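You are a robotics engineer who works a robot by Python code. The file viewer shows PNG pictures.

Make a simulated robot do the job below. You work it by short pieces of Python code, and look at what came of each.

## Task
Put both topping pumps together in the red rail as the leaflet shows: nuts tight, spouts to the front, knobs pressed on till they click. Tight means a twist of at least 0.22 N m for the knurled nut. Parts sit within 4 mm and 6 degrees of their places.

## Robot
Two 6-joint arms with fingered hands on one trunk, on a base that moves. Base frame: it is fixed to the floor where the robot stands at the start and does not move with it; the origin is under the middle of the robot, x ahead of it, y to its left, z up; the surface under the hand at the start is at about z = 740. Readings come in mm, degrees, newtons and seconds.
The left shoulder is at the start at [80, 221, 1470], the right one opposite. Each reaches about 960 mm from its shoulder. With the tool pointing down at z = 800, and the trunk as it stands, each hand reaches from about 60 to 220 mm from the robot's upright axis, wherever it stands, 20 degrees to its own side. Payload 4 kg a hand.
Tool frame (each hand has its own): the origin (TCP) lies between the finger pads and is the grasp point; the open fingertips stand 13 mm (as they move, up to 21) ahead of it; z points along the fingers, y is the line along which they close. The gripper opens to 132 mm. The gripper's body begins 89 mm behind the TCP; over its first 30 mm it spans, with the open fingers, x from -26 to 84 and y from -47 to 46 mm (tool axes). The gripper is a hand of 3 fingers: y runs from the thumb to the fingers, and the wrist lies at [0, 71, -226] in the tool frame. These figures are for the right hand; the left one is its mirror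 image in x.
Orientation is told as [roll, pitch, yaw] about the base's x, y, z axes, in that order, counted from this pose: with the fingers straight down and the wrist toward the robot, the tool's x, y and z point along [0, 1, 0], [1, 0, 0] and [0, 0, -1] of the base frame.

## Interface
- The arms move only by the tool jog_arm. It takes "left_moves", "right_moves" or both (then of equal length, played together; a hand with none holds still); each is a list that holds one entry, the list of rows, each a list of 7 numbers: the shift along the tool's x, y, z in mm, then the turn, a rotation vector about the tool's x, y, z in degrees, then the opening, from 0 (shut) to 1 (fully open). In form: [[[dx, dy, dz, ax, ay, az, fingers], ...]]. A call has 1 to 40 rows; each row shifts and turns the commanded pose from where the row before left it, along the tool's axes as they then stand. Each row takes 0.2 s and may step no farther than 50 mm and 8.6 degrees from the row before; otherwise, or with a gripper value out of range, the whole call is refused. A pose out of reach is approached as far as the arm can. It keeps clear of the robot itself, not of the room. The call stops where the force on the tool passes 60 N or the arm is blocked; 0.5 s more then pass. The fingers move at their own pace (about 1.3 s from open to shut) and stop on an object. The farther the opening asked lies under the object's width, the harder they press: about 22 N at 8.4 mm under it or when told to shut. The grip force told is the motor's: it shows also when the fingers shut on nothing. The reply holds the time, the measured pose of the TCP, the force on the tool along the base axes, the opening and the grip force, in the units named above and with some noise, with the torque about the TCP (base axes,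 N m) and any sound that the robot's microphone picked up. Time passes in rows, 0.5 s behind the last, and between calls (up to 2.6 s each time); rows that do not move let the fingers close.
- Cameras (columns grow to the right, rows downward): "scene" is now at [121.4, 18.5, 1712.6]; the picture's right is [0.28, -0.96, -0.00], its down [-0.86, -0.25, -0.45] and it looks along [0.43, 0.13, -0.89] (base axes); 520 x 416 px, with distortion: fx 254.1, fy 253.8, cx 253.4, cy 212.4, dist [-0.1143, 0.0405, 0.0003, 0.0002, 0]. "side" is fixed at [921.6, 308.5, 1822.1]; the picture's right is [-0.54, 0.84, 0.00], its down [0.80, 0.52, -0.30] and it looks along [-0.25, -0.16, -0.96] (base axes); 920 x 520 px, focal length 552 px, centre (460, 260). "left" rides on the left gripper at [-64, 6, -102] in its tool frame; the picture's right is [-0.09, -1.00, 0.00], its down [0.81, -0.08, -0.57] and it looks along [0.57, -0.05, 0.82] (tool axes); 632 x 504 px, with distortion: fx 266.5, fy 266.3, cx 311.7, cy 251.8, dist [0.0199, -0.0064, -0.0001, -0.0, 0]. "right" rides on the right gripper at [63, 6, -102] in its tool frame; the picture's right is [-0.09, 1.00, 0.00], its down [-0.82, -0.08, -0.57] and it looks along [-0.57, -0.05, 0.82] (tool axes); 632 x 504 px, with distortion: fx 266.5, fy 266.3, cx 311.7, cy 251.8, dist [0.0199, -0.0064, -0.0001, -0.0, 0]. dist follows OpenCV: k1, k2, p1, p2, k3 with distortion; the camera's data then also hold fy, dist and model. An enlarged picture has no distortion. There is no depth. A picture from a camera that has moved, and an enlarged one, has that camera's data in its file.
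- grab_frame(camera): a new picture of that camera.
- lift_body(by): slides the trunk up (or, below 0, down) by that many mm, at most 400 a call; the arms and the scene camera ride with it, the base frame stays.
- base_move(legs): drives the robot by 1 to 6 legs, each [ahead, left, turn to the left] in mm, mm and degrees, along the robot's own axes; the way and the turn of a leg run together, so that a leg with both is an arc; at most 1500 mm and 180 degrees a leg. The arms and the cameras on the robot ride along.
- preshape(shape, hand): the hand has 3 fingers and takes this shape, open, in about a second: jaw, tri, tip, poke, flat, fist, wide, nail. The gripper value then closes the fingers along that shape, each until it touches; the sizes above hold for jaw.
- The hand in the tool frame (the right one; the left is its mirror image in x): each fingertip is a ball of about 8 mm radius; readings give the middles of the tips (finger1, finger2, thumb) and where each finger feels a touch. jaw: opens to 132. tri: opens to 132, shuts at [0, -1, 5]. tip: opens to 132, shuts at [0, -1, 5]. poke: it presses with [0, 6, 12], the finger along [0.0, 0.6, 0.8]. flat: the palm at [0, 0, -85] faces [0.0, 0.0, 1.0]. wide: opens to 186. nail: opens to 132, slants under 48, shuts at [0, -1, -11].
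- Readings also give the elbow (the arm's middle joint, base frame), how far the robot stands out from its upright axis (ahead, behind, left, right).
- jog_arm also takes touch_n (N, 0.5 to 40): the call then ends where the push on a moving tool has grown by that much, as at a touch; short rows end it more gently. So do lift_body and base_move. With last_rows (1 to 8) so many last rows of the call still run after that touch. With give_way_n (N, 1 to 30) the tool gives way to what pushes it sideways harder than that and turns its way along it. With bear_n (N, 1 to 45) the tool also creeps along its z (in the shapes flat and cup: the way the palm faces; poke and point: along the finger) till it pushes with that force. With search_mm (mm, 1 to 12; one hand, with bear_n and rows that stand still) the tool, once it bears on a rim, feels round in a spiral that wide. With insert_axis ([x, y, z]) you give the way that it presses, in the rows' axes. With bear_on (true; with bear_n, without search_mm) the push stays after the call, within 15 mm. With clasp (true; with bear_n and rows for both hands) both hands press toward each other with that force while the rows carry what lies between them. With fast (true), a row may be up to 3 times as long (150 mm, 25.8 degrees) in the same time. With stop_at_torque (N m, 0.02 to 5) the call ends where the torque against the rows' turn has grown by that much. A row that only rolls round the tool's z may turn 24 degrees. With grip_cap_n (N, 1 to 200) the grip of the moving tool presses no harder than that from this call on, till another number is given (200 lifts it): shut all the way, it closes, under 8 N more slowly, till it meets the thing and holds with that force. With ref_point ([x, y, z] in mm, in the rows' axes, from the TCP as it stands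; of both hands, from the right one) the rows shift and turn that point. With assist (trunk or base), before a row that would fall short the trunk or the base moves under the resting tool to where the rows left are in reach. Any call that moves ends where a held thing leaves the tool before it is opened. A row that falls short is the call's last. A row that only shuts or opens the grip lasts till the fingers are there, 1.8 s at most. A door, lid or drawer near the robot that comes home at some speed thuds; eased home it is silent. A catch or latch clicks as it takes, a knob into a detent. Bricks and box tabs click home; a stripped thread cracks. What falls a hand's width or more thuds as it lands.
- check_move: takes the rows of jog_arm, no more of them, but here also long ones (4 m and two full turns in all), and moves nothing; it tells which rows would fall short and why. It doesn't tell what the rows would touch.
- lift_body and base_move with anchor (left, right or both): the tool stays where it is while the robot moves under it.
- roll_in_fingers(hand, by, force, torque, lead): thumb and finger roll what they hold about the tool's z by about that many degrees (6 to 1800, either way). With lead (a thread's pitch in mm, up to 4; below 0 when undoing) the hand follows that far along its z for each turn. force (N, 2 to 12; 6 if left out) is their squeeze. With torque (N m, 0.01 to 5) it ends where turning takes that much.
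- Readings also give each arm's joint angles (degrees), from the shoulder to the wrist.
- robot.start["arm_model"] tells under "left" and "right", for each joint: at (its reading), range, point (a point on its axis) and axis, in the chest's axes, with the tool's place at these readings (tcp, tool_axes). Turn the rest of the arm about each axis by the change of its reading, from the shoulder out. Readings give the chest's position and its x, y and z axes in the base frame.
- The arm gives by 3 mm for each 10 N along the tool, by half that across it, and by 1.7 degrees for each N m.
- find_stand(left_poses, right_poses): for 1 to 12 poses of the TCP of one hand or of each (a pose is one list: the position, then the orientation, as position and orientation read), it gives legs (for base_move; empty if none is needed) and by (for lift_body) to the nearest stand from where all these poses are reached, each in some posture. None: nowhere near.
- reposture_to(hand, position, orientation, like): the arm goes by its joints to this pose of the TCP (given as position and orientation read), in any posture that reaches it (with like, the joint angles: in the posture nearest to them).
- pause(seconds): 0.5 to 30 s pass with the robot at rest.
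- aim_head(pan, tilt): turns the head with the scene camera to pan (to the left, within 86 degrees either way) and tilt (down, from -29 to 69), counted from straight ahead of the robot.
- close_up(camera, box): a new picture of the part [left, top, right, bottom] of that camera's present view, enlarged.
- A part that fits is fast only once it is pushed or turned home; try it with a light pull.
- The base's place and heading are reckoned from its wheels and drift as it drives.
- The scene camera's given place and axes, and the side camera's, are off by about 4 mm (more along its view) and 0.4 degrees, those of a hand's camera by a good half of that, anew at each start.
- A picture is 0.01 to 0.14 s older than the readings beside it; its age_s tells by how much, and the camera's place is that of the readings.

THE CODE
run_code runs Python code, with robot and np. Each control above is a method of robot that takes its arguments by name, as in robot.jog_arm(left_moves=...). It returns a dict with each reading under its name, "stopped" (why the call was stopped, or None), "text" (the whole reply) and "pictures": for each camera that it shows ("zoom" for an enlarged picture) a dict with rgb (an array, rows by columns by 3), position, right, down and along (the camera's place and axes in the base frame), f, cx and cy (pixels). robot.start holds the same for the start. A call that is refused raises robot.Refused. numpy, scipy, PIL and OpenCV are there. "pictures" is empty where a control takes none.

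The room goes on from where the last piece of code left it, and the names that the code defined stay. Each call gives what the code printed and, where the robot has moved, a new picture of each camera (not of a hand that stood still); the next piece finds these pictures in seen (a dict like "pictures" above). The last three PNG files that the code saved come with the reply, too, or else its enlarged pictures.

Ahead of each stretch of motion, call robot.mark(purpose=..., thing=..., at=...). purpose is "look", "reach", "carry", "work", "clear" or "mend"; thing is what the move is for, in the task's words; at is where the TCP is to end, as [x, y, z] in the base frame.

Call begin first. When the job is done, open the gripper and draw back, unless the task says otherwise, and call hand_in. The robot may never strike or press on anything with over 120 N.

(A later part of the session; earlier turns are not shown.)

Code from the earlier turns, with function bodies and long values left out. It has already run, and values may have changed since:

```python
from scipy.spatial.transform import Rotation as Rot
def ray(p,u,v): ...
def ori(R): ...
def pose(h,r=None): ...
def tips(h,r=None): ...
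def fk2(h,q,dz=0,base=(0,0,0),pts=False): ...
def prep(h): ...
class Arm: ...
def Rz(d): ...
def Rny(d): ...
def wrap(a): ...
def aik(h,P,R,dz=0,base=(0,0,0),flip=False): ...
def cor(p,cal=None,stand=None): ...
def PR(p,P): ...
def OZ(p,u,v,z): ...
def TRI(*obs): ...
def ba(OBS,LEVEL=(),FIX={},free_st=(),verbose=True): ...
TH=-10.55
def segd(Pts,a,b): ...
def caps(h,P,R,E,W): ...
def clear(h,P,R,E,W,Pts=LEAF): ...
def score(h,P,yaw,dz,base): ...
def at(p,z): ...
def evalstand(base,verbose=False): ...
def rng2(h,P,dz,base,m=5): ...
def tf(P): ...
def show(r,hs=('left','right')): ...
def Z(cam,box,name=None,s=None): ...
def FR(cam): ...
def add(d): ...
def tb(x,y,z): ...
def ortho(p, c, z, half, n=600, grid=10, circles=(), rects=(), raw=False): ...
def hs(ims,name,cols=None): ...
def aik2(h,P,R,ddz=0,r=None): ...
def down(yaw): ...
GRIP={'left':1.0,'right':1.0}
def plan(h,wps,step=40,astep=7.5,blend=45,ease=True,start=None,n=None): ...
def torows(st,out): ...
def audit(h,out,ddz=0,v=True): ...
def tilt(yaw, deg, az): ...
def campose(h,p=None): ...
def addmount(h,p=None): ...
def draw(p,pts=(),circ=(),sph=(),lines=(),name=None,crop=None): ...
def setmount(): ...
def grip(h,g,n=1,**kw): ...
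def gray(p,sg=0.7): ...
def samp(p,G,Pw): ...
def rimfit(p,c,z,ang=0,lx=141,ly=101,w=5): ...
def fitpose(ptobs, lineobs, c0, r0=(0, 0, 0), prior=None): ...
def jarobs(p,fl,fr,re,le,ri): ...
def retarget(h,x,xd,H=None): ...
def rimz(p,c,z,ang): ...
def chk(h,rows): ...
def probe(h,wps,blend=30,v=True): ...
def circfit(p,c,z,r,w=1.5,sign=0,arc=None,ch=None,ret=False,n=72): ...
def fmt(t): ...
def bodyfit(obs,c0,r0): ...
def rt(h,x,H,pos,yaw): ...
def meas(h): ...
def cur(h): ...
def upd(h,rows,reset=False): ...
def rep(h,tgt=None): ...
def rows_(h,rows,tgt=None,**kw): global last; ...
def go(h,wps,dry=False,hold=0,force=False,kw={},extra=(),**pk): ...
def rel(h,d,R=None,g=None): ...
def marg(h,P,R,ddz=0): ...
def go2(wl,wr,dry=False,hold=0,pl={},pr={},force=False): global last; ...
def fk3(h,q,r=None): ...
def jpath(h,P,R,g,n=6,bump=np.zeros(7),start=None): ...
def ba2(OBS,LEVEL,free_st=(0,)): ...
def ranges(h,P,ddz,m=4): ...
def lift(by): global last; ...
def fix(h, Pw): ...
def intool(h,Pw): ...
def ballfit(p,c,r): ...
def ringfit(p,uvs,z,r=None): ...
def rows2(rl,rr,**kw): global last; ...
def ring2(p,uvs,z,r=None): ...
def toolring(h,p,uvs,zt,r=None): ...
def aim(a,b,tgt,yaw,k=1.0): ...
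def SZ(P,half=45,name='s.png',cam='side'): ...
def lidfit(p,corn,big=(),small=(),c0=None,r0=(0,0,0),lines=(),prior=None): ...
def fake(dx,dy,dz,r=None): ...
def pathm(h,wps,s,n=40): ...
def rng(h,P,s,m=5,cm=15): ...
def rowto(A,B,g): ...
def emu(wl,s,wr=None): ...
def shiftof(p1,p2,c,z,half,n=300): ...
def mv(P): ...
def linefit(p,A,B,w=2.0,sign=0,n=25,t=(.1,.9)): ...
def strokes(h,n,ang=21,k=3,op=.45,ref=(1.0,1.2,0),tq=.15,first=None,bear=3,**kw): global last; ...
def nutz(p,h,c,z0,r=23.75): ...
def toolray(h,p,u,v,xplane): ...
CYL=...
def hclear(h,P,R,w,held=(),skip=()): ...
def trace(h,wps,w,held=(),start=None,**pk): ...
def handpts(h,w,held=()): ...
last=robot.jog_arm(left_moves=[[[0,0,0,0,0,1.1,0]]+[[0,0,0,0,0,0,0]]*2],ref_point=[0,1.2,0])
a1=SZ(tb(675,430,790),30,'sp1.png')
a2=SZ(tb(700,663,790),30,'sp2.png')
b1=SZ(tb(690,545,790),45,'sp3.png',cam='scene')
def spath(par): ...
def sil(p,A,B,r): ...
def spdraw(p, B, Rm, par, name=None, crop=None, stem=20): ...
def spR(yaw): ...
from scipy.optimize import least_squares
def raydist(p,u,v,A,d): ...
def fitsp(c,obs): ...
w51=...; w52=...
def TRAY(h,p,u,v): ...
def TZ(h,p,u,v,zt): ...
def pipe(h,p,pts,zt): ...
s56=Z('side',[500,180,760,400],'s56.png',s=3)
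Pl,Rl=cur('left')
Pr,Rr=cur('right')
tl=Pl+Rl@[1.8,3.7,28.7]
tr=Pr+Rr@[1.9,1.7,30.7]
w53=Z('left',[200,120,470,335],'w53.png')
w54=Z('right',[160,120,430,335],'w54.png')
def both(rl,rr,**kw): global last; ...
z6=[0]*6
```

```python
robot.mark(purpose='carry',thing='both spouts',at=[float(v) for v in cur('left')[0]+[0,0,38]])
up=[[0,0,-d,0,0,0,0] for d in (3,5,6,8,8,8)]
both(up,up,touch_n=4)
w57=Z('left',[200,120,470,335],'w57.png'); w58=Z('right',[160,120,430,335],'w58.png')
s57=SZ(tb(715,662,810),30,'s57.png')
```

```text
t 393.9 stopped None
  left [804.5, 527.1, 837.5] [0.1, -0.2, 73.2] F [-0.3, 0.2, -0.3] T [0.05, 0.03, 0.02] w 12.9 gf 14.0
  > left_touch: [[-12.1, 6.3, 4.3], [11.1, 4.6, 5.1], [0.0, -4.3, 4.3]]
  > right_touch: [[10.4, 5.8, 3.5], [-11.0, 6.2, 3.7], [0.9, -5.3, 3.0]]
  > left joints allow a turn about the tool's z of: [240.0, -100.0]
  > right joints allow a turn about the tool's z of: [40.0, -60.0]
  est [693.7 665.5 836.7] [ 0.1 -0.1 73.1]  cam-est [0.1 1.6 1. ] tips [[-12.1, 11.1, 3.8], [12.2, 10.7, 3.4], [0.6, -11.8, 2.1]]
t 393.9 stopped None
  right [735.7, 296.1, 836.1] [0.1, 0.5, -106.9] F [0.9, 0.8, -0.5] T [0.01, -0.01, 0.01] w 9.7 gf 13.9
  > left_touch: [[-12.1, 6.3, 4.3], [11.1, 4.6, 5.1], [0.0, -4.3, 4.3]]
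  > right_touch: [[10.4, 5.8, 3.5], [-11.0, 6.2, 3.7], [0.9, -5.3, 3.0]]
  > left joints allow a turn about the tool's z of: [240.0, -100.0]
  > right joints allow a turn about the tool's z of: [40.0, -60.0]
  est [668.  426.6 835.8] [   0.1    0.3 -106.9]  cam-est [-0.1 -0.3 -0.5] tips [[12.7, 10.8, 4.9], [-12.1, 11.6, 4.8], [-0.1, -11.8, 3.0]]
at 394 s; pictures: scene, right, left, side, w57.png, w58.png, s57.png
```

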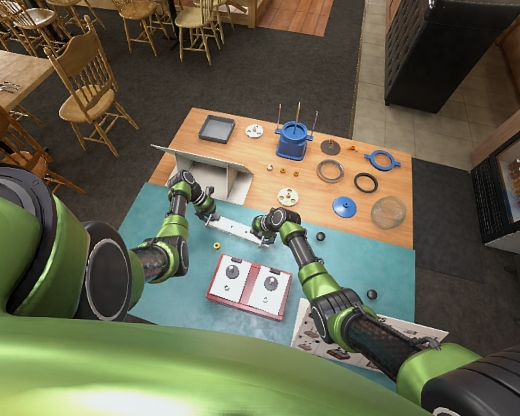

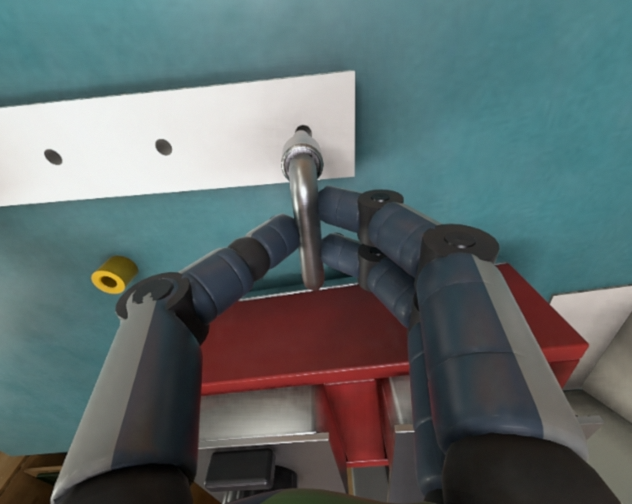

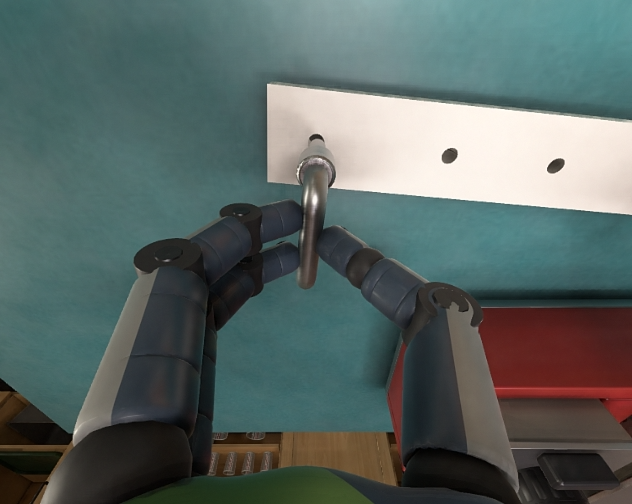

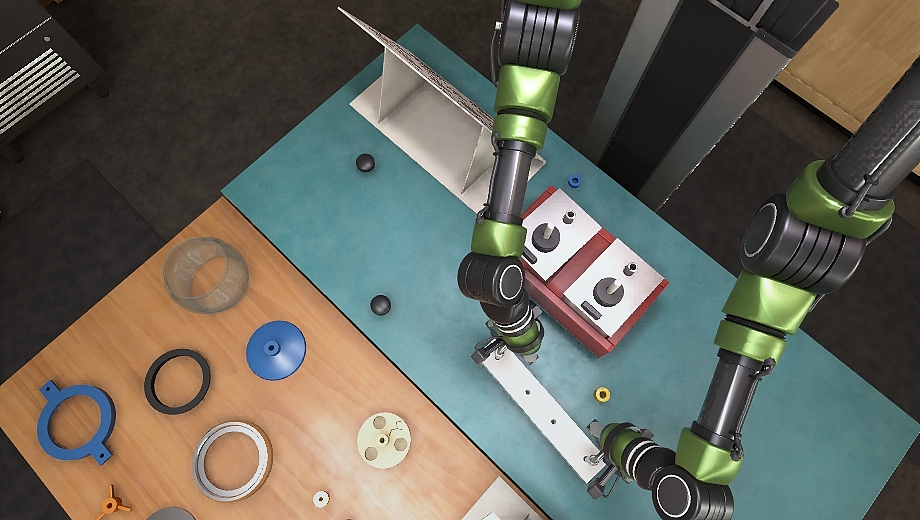

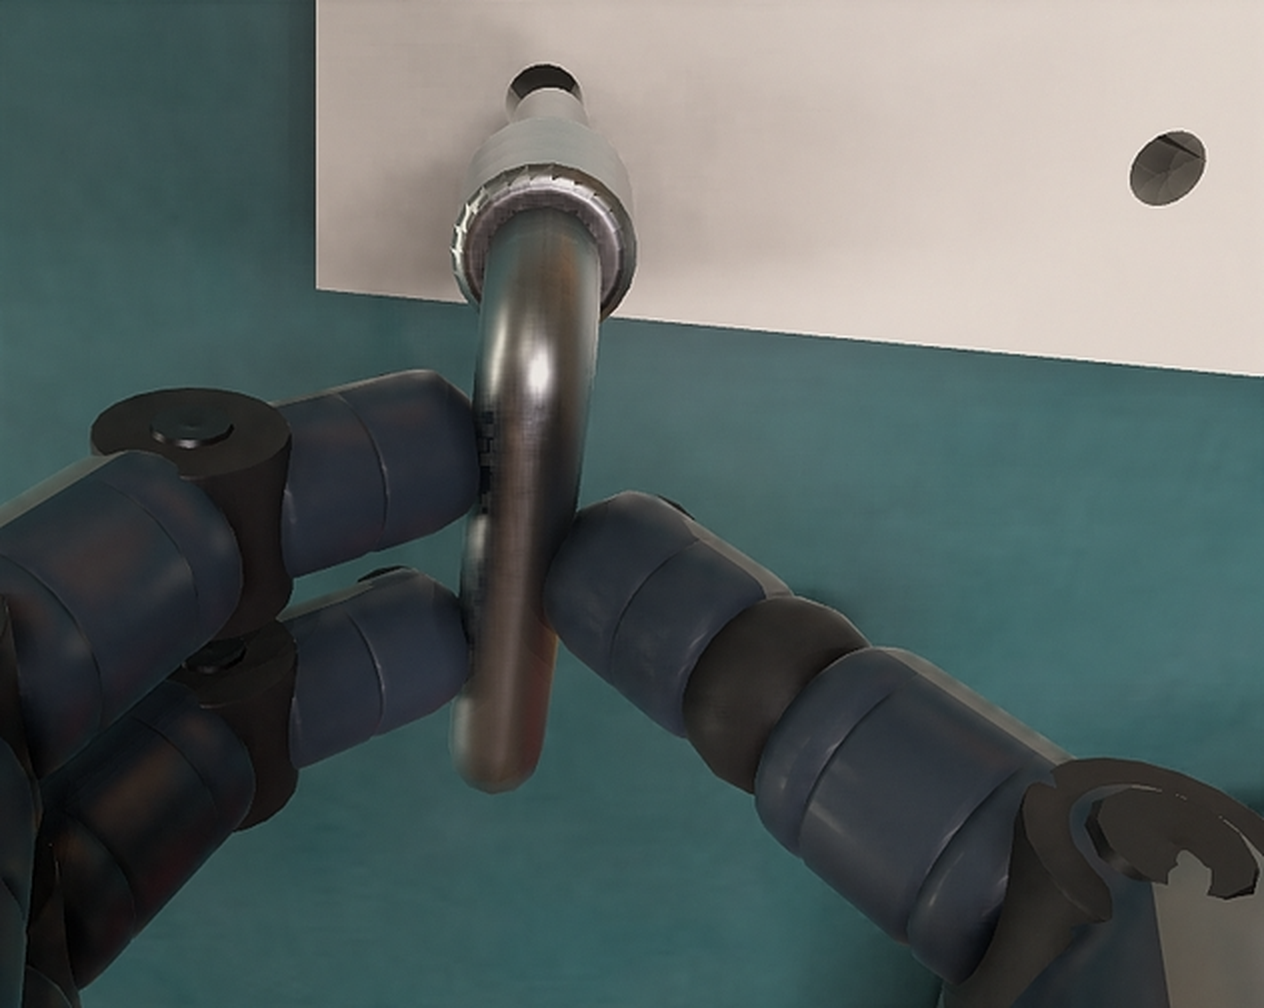

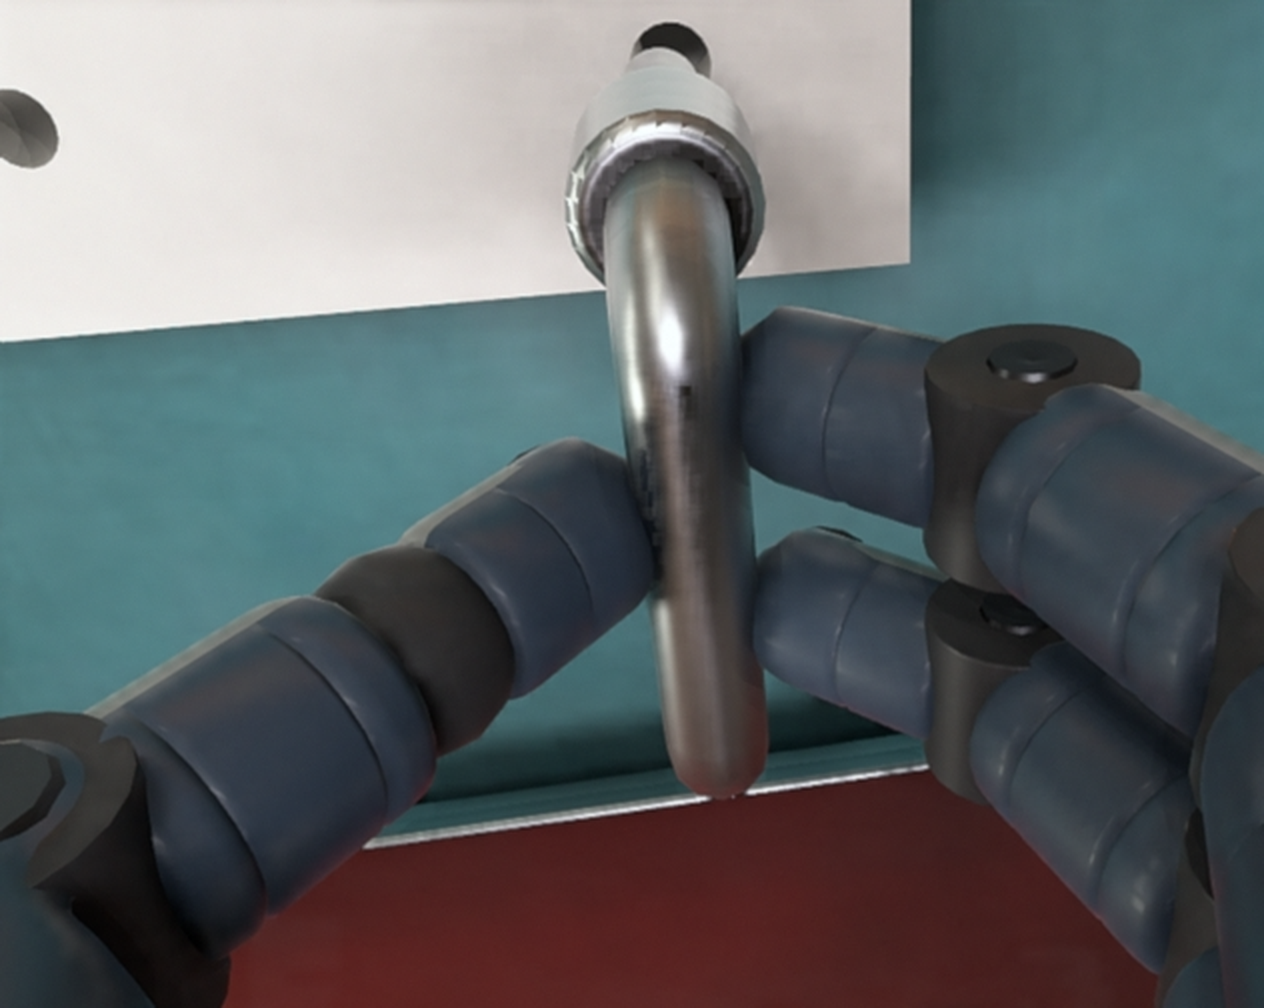

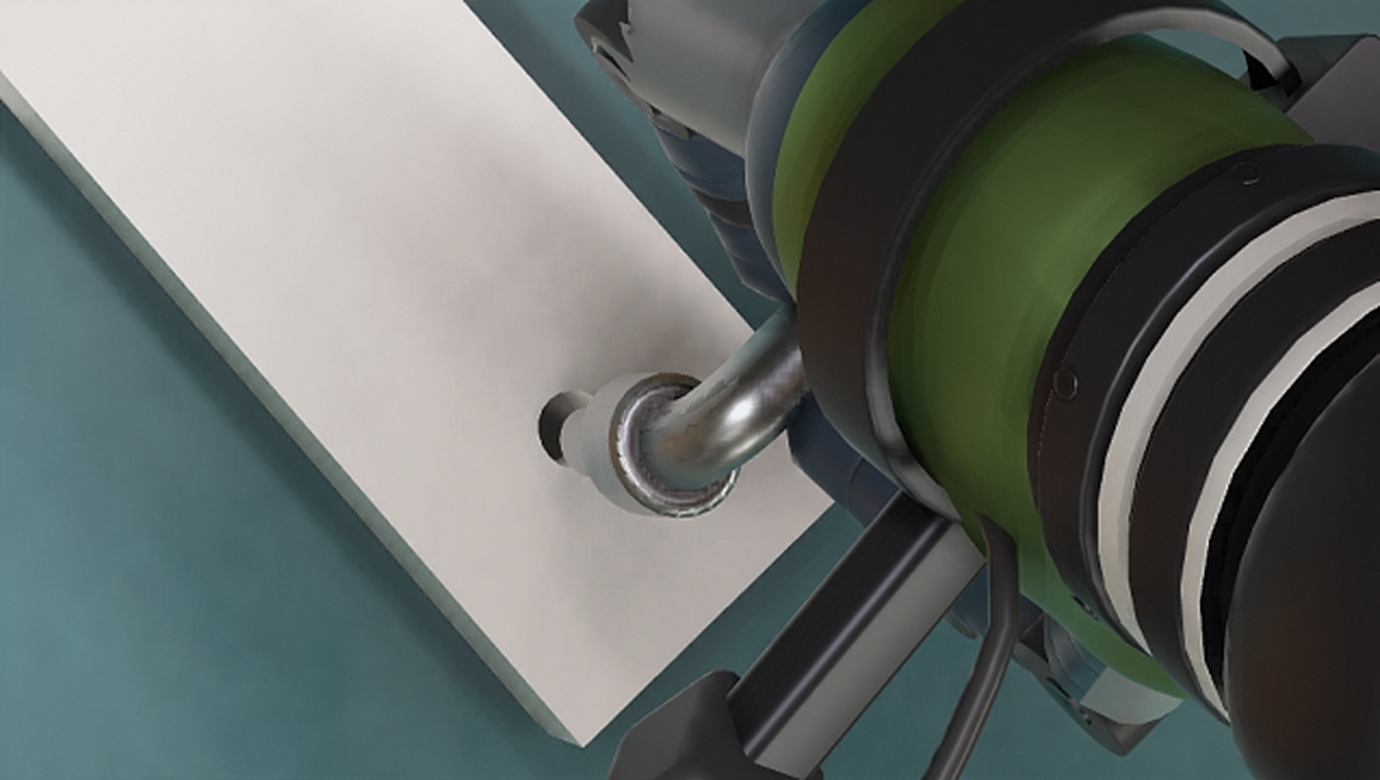

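```python
cl=TZ('left',w57,544,248,18); cr=TZ('right',w58,665,199,18); print(cl,cr)
print('base edge',toolray('left',w57,548,118,cl[0]-9),toolray('right',w58,660,68,cr[0]+9))
print('stem edge',toolray('left',w57,550,88,cl[0]-5.3),toolray('right',w58,658,47,cr[0]+5.3))
print('hole',TZ('left',w57,544,97,71.5),TZ('left',w57,506,97,71.5),TZ('right',w58,672,56,71),TZ('right',w58,711,56,71))
pipe('left',w57,[(475,370),(594,370),(450,720),(548,720)],4.5)
pipe('right',w58,[(610,300),(738,300),(665,720),(768,720)],4.5)
cT=circfit(s56,(435.3,497.1),894.5,9,w=1.2); print(cT); cT=circfit(s56,(433,353.8),894.5,9,w=1.2); print(cT)
print(circfit(s56,(435.3,497.1),894.5,6,w=1.2),circfit(s56,(433,353.8),894.5,6,w=1.2))
```

```text
[-27.7  -0.3  18. ] [26.2 -0.3 18. ]
base edge [-36.7   0.1  31.5] [35.2 -0.1 29.9]
stem edge [-33.   -1.   62.6] [31.5 -1.8 60.5]
hole [-30.   -0.7  71.5] [-29.5   4.3  71.5] [28.3 -0.7 71. ] [27.9  4.2 71. ]
left  mid [-20.8   0.1   4.5] [21.4 -0.2  4.5] y at 0 -0.05 ang -0.31 dia 11.0 11.0
right  mid [21.5  0.3  4.5] [-25.5  -0.2   4.5] y at 0 0.10 ang 0.63 dia 11.0 11.1
(array([436. , 497.1]), np.float64(8.996876412464546), 36)
(array([433., 354.]), np.float64(8.069998217508923), 39)
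(array([435.1, 497.4]), np.float64(6.0788697797305975), 56) (array([433.1, 353.9]), np.float64(5.920073843250286), 55)
at 394 s; pictures: none, as the robot has not moved
```

```python
r=TRI((w51,275,329),(w57,316,289),(a2,833,556),(b1,248,351)); print(tf(r[0]),r[1])
r=TRI((w52,932,258),(w58,910,263),(a1,561,221),(b1,819,570)); print(tf(r[0]),r[1])
r=TRI((w51,1160,202),(w57,1168,168),(a2,114,36),(b1,484,382)); print(tf(r[0]),r[1])
r=TRI((w57,544,248),(s57,676,446)); print('collar top',tf(r[0]),intool('left',r[0]))
r=TRI((w57,544,97),(s57,574,429)); print('hole',tf(r[0]),intool('left',r[0]))
print(tf(OZ(s57,574,429,765)),tf(OZ(a2,572,516,781)),tf(OZ(s57,676,446,819)))
for zz in (55,58,61): print(zz,TZ('left',w57,550,88,zz), tf(OZ(s57,560,440,836.7-zz)))
Z('left',[290,115,345,175],'w59.png')
```

```text
[698.2 695.  766. ] [0.8, 1.5, 1.0, 1.5]
[664.6 397.3 766.3] [1.0, 0.6, 1.2, 0.7]
[713.3 577.6 765.1] [0.7, 0.7, 0.7, 0.7]
collar top [721.8 663.3 819.2] [-28.2  -0.8  18.5]
hole [722.1 663.  757.9] [-28.7  -1.1  79.7]
[723.4 661.5 765. ] [721.4 661.9 781. ] [722.3 662.8 819. ]
55 [-34.7  -0.7  55. ] [727.8 657.9 781.7]
58 [-34.   -0.8  58. ] [727.4 658.5 778.7]
61 [-33.4  -0.9  61. ] [727.1 659.  775.7]
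at 394 s; pictures: w59.png
```

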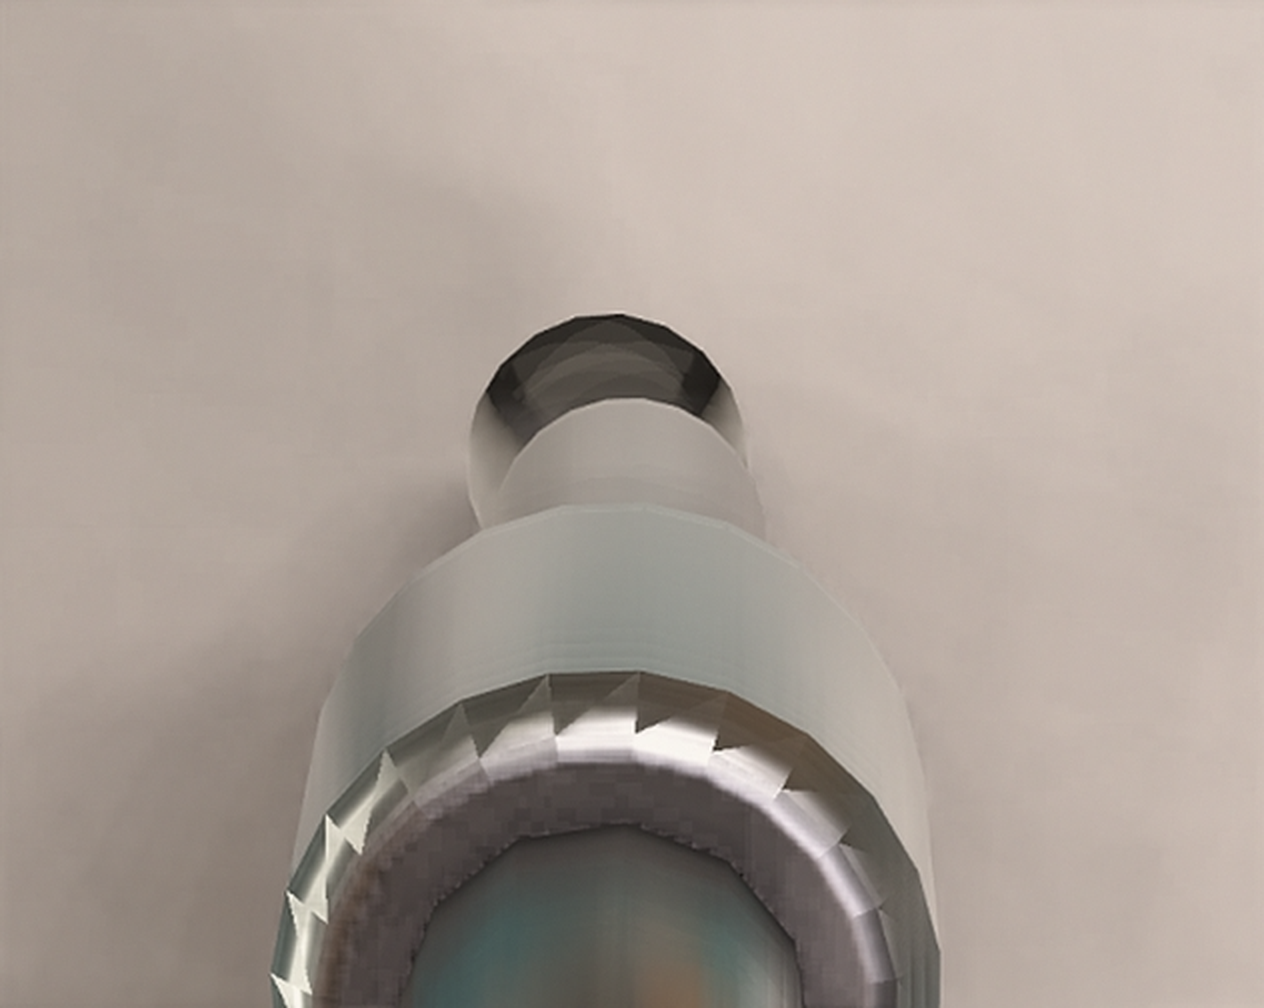

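```python
w59=Z('left',[290,115,345,175],'w59.png')
s58=Z('side',[583,454,595,464],'s58.png')
w60=Z('right',[275,115,330,175],'w60.png')
```

```text
at 394 s; pictures: w59.png, s58.png, w60.png
```

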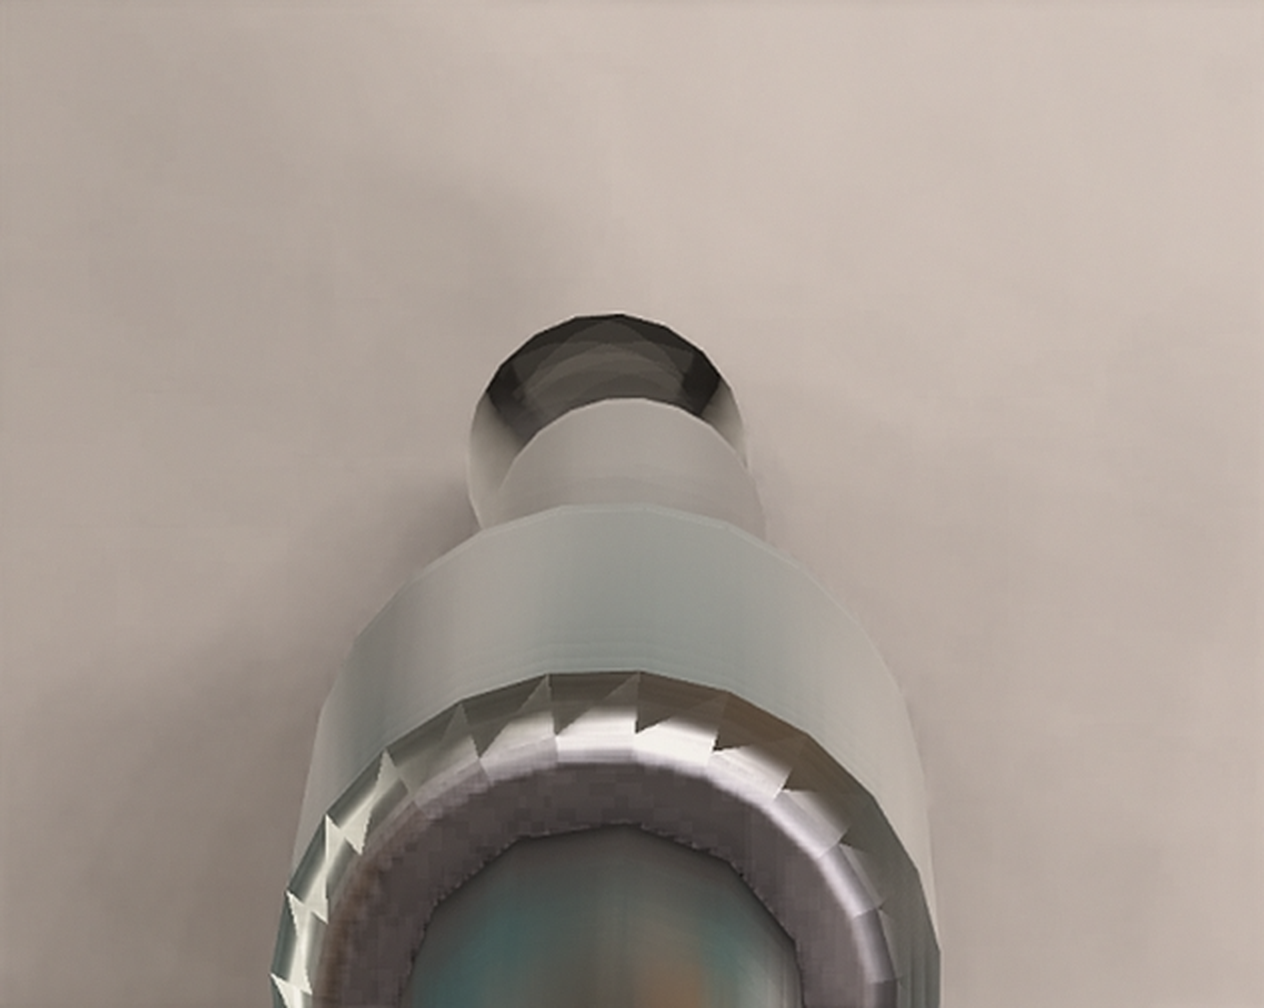

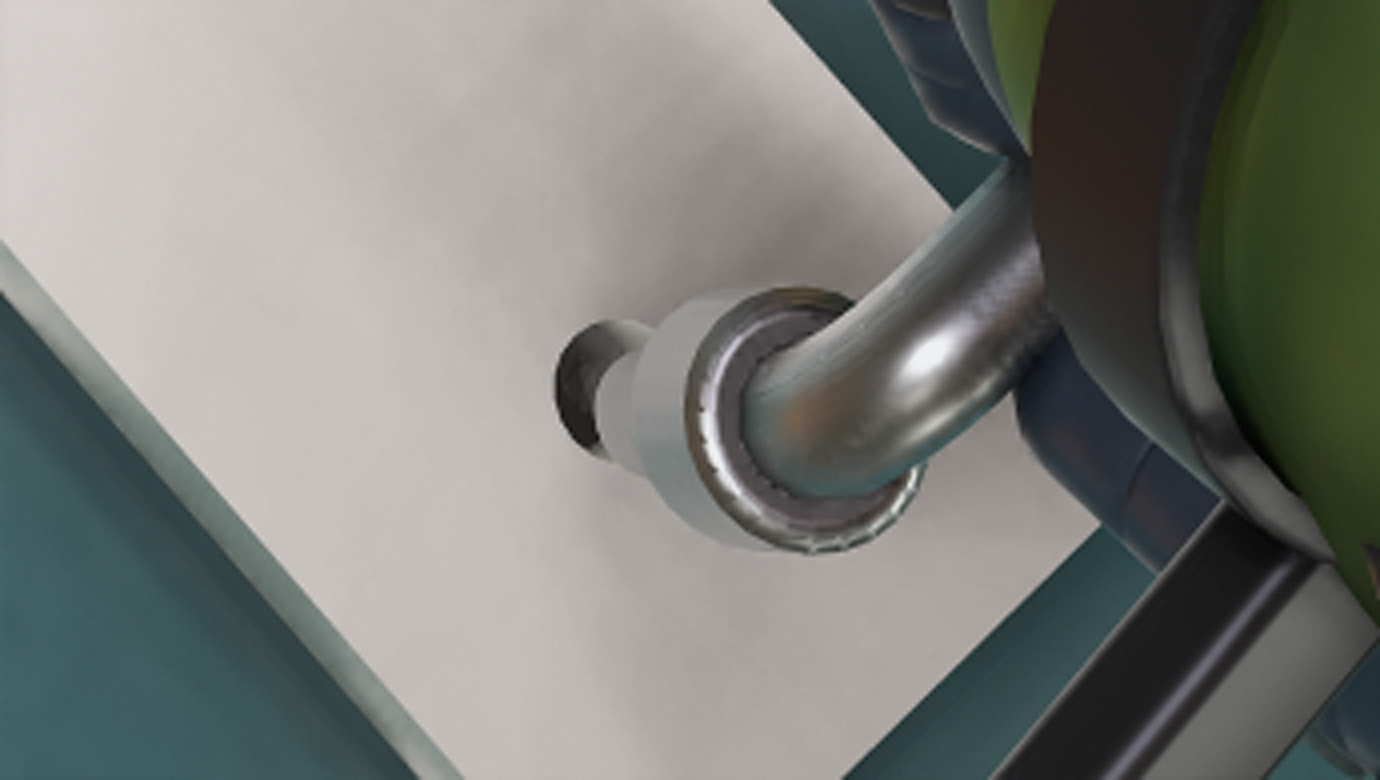

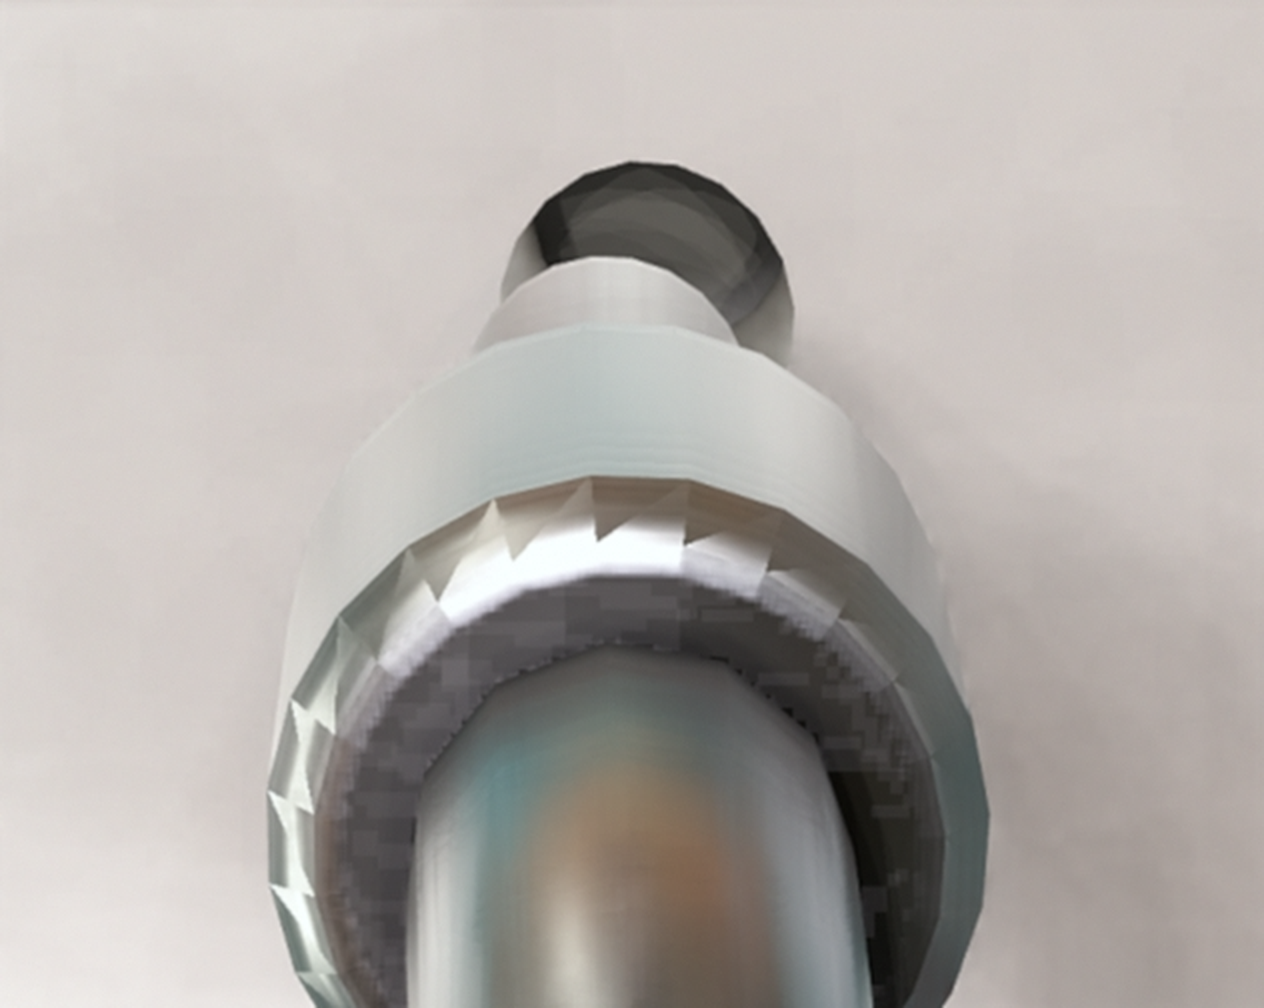

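```python
def ringres(o,d,C,n,r):
    X=o+d*((C-o)@n)/(d@n); return np.linalg.norm(X-C)-r
obsL={'top':[(271,975),(287,893),(327,815),(386,752),(462,700),(548,675),(640,671),(727,692),(808,736),(877,798),(919,870),(941,953)],
'base':[(322,708),(355,640),(420,572),(490,528),(565,506),(650,505),(730,524),(800,563),(860,620)],
'tip':[(500,497),(513,462),(541,428),(580,405),(627,397),(675,405),(716,428),(748,466),(764,515)]}
obsS={'top':[(686,400),(700,345),(740,302),(800,287),(850,298),(700,470),(740,523),(815,553),(880,537),(926,470)],
'base':[(632,405),(645,345),(680,305),(645,472),(680,520),(720,543)],'tip':[(595,410),(603,375),(630,351),(603,445),(625,466)]}
obsR={'top':[(268,795),(293,702),(339,620),(409,549),(495,500),(591,476),(690,479),(780,507),(865,562),(932,636),(972,720),(990,815),(980,910),(270,890),(298,973)],
'base':[(345,470),(410,397),(495,348),(585,325),(675,326),(760,354),(840,405),(895,472)],'tip':[(478,340),(497,305),(535,275),(585,258),(630,257),(672,273),(712,302),(735,335)]}
Pl,Rl=cur('left')
RL={k:[TRAY('left',w59,*uv) for uv in v] for k,v in obsL.items()}
RR={k:[TRAY('right',w60,*uv) for uv in v] for k,v in obsR.items()}
def sray(u,v):
    o,d=ray(cor(s58),u/s58['s'],v/s58['s']); return Rl.T@(o-Pl),Rl.T@d
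RS={k:[sray(*uv) for uv in v] for k,v in obsS.items()}
def model(x,g):
    n=np.array([np.tan(np.radians(x[3])),np.tan(np.radians(x[4])),1]); n/=np.linalg.norm(n)
    return n,{'top':(x[:3],9),'base':(x[:3]+n*g[0],9),'tip':(x[:3]+n*(g[0]+g[1]),g[2])}
def f(y):
    g=y[10:13]; res=[]
    for x,RY,off in((y[:5],RL,0),(y[5:10],RR,0),(y[:5],RS,np.r_[y[13:15],0])):
        n,M=model(x,g)
        for k in M: res+=[ringres(o+off,d,M[k][0],n,M[k][1]) for o,d in RY[k]]
    return np.r_[res,0.05*y[13:15],0.03*(y[2]-18),0.03*(y[7]-18)]
r=least_squares(f,[-27.7,0,18,0,0,26.2,0,18,0,0,14,22,4.5,0,0]); y=r.x; print(y.round(2),r.fun.std().round(3))
J=r.jac; print(np.sqrt(np.diag(np.linalg.inv(J.T@J))).round(1)*0.08)
for x in(y[:5],y[5:10]): print(model(x,y[10:13]))
```

```text
[-27.8  -0.2  15.4  -4.1  -1.4  26.3  -0.1  13.5   3.2  -2.3  13.5  25.1   4.6   1.   -0.1] 0.055
[0.1 0.  0.6 0.1 0.1 0.1 0.  0.4 0.1 0.1 0.2 0.3 0.  0.1 0.1]
(array([-0.1, -0. ,  1. ]), {'top': (array([-27.8,  -0.2,  15.4]), 9), 'base': (array([-28.8,  -0.5,  28.9]), 9), 'tip': (array([-30.6,  -1.1,  53.9]), np.float64(4.567343107801905))})
(array([ 0.1, -0. ,  1. ]), {'top': (array([26.3, -0.1, 13.5]), 9), 'base': (array([27. , -0.6, 27. ]), 9), 'tip': (array([28.4, -1.6, 52. ]), np.float64(4.567343107801905))})
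at 394 s; pictures: none, as the robot has not moved
```

```python
SP={'left':(np.array([-26.9,-0.35,18.3]),np.array([-29.8,-1.3,57.8])),'right':(np.array([25.0,-0.3,17.5]),np.array([27.2,-1.9,57.4]))}
TL=np.array([435.3,497.3]); TR=np.array([433.1,353.9])
def spose(h,xy,ztip,rel):
    a,b=SP[h]; n=(b-a)/np.linalg.norm(b-a)
    Rt=Rot.align_vectors([[0,0,1]],[n])[0].as_matrix()
    R=down(TH+rel)@Rt
    return tb(xy[0],xy[1],ztip)-R@b,R
Ph,Rh=spose('left',TL,900.5,88.7); print(tf(Ph),ori(Rh),Rh@(SP['left'][1]-SP['left'][0]))
held=[[*SP['left'][1],5],[*SP['left'][0],9],[33,0,22,6]]
wl=[(tb(600,660,930),None),(tb(425,590,985),Rh),(Ph+[0,0,22],Rh),(Ph,Rh)]
CYL[4]=(495.2,494.8,6,943); CYL[3]=(495.2,494.8,25,894); CYL[5]=(435.3,497.3,9,894.5)
trace('left',wl,11,held)
go('left',wl,dry=True)
```

```text
[409.8 497.8 960.3] [ 4.2 -1.4 78.1] [ -0.    0.  -39.6]
[679. 665. 851.] 84 [ 23.  12.  64.  34. -98.  59.] (-3, 'cyl9')
[654. 663. 877.] 84 [  25.    7.   76.   34. -103.   61.] (9, 'cyl11')
[628. 662. 903.] 84 [  26.    2.   86.   35. -108.   63.] (43, 'cyl11')
[599. 657. 925.] 84 [  27.   -2.   95.   35. -113.   64.] (78, 'cyl11')
[567. 647. 940.] 85 [  28.   -7.  102.   36. -115.   67.] (91, 'box0')
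[535. 634. 951.] 86 [  28.  -13.  109.   36. -116.   68.] (81, 'box0')
[502. 621. 961.] 86 [  29.  -18.  115.   36. -117.   70.] (72, 'box2')
[469. 608. 971.] 87 [  30.  -23.  120.   35. -118.   70.] (66, 'box2')
[439. 590. 980.] 88 [  29.  -28.  125.   35. -117.   72.] (60, 'box2')
[421. 559. 984.] 89 [  22.  -33.  129.   36. -112.   77.] (51, 'box2')
[414. 523. 982.] 89 [  11.  -36.  130.   38. -103.   85.] (27, 'cyl5')
[410. 498. 973.] 89 [  1. -37. 129.  39. -96.  91.] (14, 'cyl5')
[410. 498. 960.] 89 [  1. -37. 126.  38. -94.  90.] (1, 'cyl5')
left 13 rows; joint margin -2.7 at 7; leaflet clearance 229 at 12; max dq 12; q end [  1. -37.   0. 126.  38. -94.  90.]
  check: left hand would fall short: row 6, 8, 10, 11, 12 (row 6: joint 5 at its end (1 is at the shoulder); short by 13.0 mm and 0.0 degrees; another posture of the arm reaches the last pose; with assist the robot looks for a place from which the rows are in reach)
at 394 s; pictures: scene, side
```

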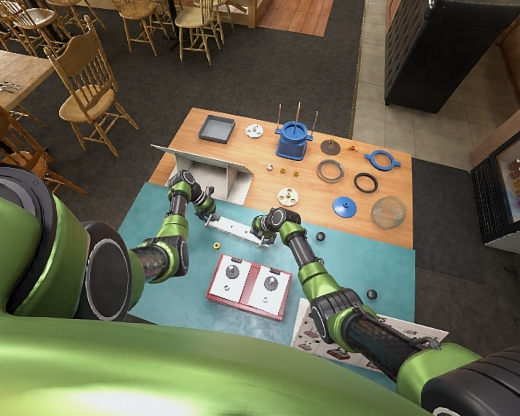

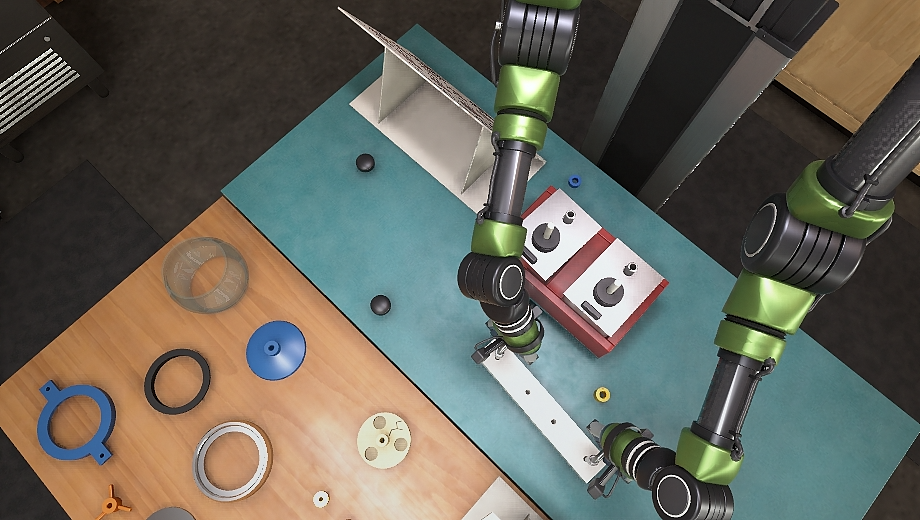

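```python
CYL=CYL[:8]
wl=[(tb(615,605,935),down(TH+92)),(tb(470,540,985),down(TH+95)),(Ph+tb(3,4,24),Rh),(Ph,Rh)]
trace('left',wl,11,held,blend=40)
print(go('left',wl,dry=True,blend=40))
```

```text
[682. 657. 851.] 85 [ 22.  12.  65.  35. -96.  60.] (75, 'cyl6')
[662. 641. 877.] 87 [  22.    6.   77.   36. -100.   66.] (85, 'cyl6')
[641. 625. 903.] 89 [  21.    1.   87.   38. -102.   72.] (81, 'box0')
[618. 609. 926.] 91 [  20.   -4.   97.   39. -104.   77.] (72, 'box2')
[589. 594. 943.] 93 [  19.   -9.  105.   40. -105.   81.] (62, 'box2')
[557. 579. 955.] 93 [  19.  -15.  111.   40. -105.   83.] (51, 'box2')
[525. 565. 966.] 94 [  18.  -20.  117.   40. -104.   84.] (38, 'box2')
[493. 550. 977.] 95 [  17.  -26.  123.   40. -103.   85.] (37, 'cyl4')
[462. 533. 983.] 94 [  14.  -31.  127.   40. -101.   87.] (29, 'cyl4')
[431. 514. 984.] 91 [   8.  -35.  129.   39. -100.   89.] (30, 'cyl3')
[411. 500. 973.] 89 [  2. -37. 128.  39. -96.  91.] (14, 'cyl5')
[410. 498. 960.] 89 [  1. -37. 126.  38. -94.  90.] (1, 'cyl5')
left 12 rows; joint margin 10.3 at 5; leaflet clearance 229 at 11; max dq 12; q end [  1. -37.   0. 126.  38. -94.  90.]
  check: left hand would fall short: row 8, 9 (row 8: the arm would meet the robot's body; short by 5.0 mm and 0.0 degrees; another posture of the arm reaches the last pose; with assist the robot looks for a place from which the rows are in reach)
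False
at 394 s; pictures: scene, side
```

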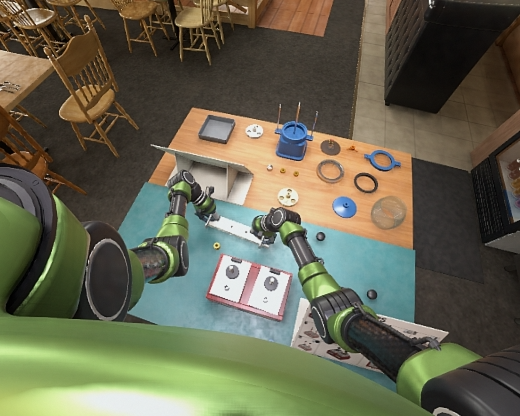

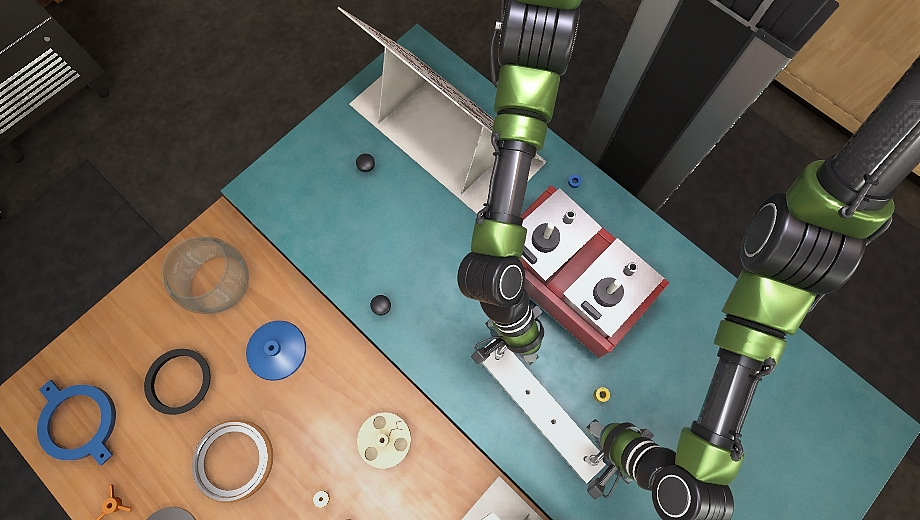

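```python
wl=[(tb(610,575,960),down(TH+92)),(tb(505,515,1020),down(TH+93)),(Ph+tb(8,1,55),Rh),(Ph,Rh)]
trace('left',wl,11,held,blend=40)
print(go('left',wl,dry=True,blend=40))
```

```text
[684. 655. 851.] 85 [ 22.  12.  65.  35. -96.  60.] (75, 'cyl6')
[666. 635. 878.] 86 [  21.    6.   77.   36. -100.   67.] (88, 'cyl6')
[647. 615. 905.] 88 [  19.    1.   87.   38. -102.   73.] (81, 'box0')
[629. 596. 932.] 90 [  17.   -3.   96.   39. -103.   79.] (72, 'box2')
[608. 577. 956.] 92 [  15.   -7.  105.   40. -104.   85.] (69, 'box2')
[582. 559. 976.] 92 [  13.  -12.  112.   41. -105.   88.] (71, 'cyl4')
[552. 542. 993.] 93 [  11.  -16.  119.   41. -105.   92.] (48, 'cyl4')
[ 522.  525. 1009.] 93 [   9.  -21.  126.   41. -104.   95.] (44, 'cyl4')
[ 488.  513. 1017.] 92 [   6.  -27.  130.   41. -104.   96.] (22, 'cyl4')
[ 451.  505. 1017.] 90 [   4.  -32.  133.   40. -103.   96.] (15, 'cyl4')
[ 418.  499. 1001.] 89 [   2.  -36.  133.   39. -100.   95.] (40, 'cyl4')
[412. 498. 973.] 89 [  1. -37. 129.  39. -96.  92.] (14, 'cyl5')
[410. 498. 960.] 89 [  1. -37. 126.  38. -94.  90.] (1, 'cyl5')
left 13 rows; joint margin 9.9 at 6; leaflet clearance 229 at 12; max dq 12; q end [  1. -37.   0. 126.  38. -94.  90.]
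True
at 394 s; pictures: scene, side
```

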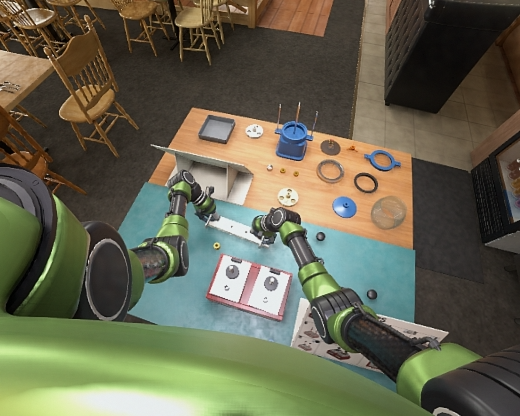

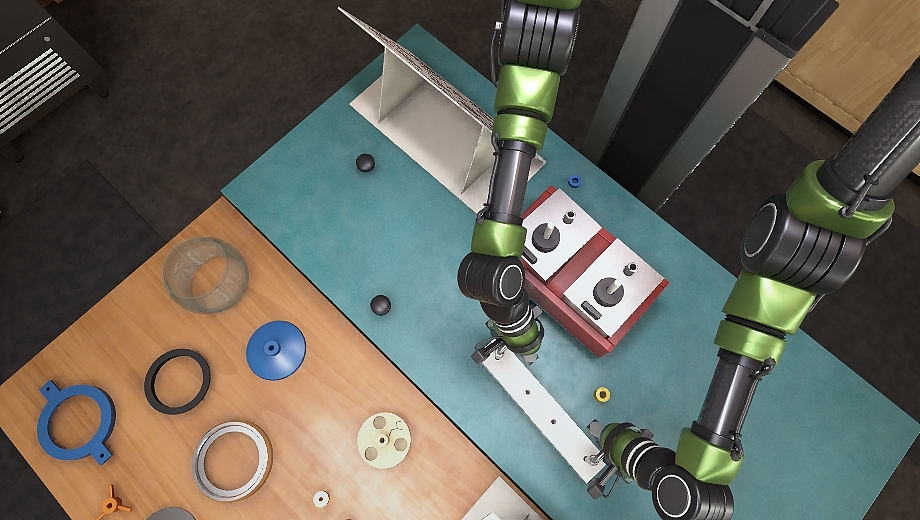

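```python
wl=[(tb(610,575,960),down(TH+92)),(tb(505,517,1024),down(TH+93)),(Ph+tb(8,1,60),Rh),(Ph+[0,0,2],Rh)]
robot.mark(purpose='carry',thing='left spout',at=[float(v) for v in Ph-[0,0,31]])
go('left',wl,blend=40)
w61=Z('left',[280,105,355,185],'w61.png'); s59=SZ(tb(*TL,900),20,'s59.png')
```

```text
left 13 rows; joint margin 9.4 at 6; leaflet clearance 229 at 12; max dq 12; q end [  1. -37.   0. 127.  38. -94.  90.]
t 397.0 stopped None
  left [492.4, 415.2, 962.5] [4.1, -1.5, 78.1] F [0.3, 0.0, -0.7] T [-0.02, -0.05, 0.02] w 12.7 gf 14.2
  > left_touch: [[-11.6, 5.5, 4.0], [11.6, 4.1, 5.4], [-0.1, -5.3, 4.1]]
  > right_touch: [[11.1, 5.0, 3.4], [-11.9, 6.4, 4.4], [0.1, -5.2, 2.7]]
  > left joints allow a turn about the tool's z of: [30.0, -60.0]
  est [408.1 498.3 963.1] [ 4.2 -1.4 78.1] err [-1.7  0.5  0.7] cam-est [-1.4  0.4  1.2] tips [[-12.1, 11.1, 3.8], [12.2, 10.7, 3.4], [0.3, -11.3, 2.1]]
at 397 s; pictures: scene, left, side, w61.png, s59.png
```

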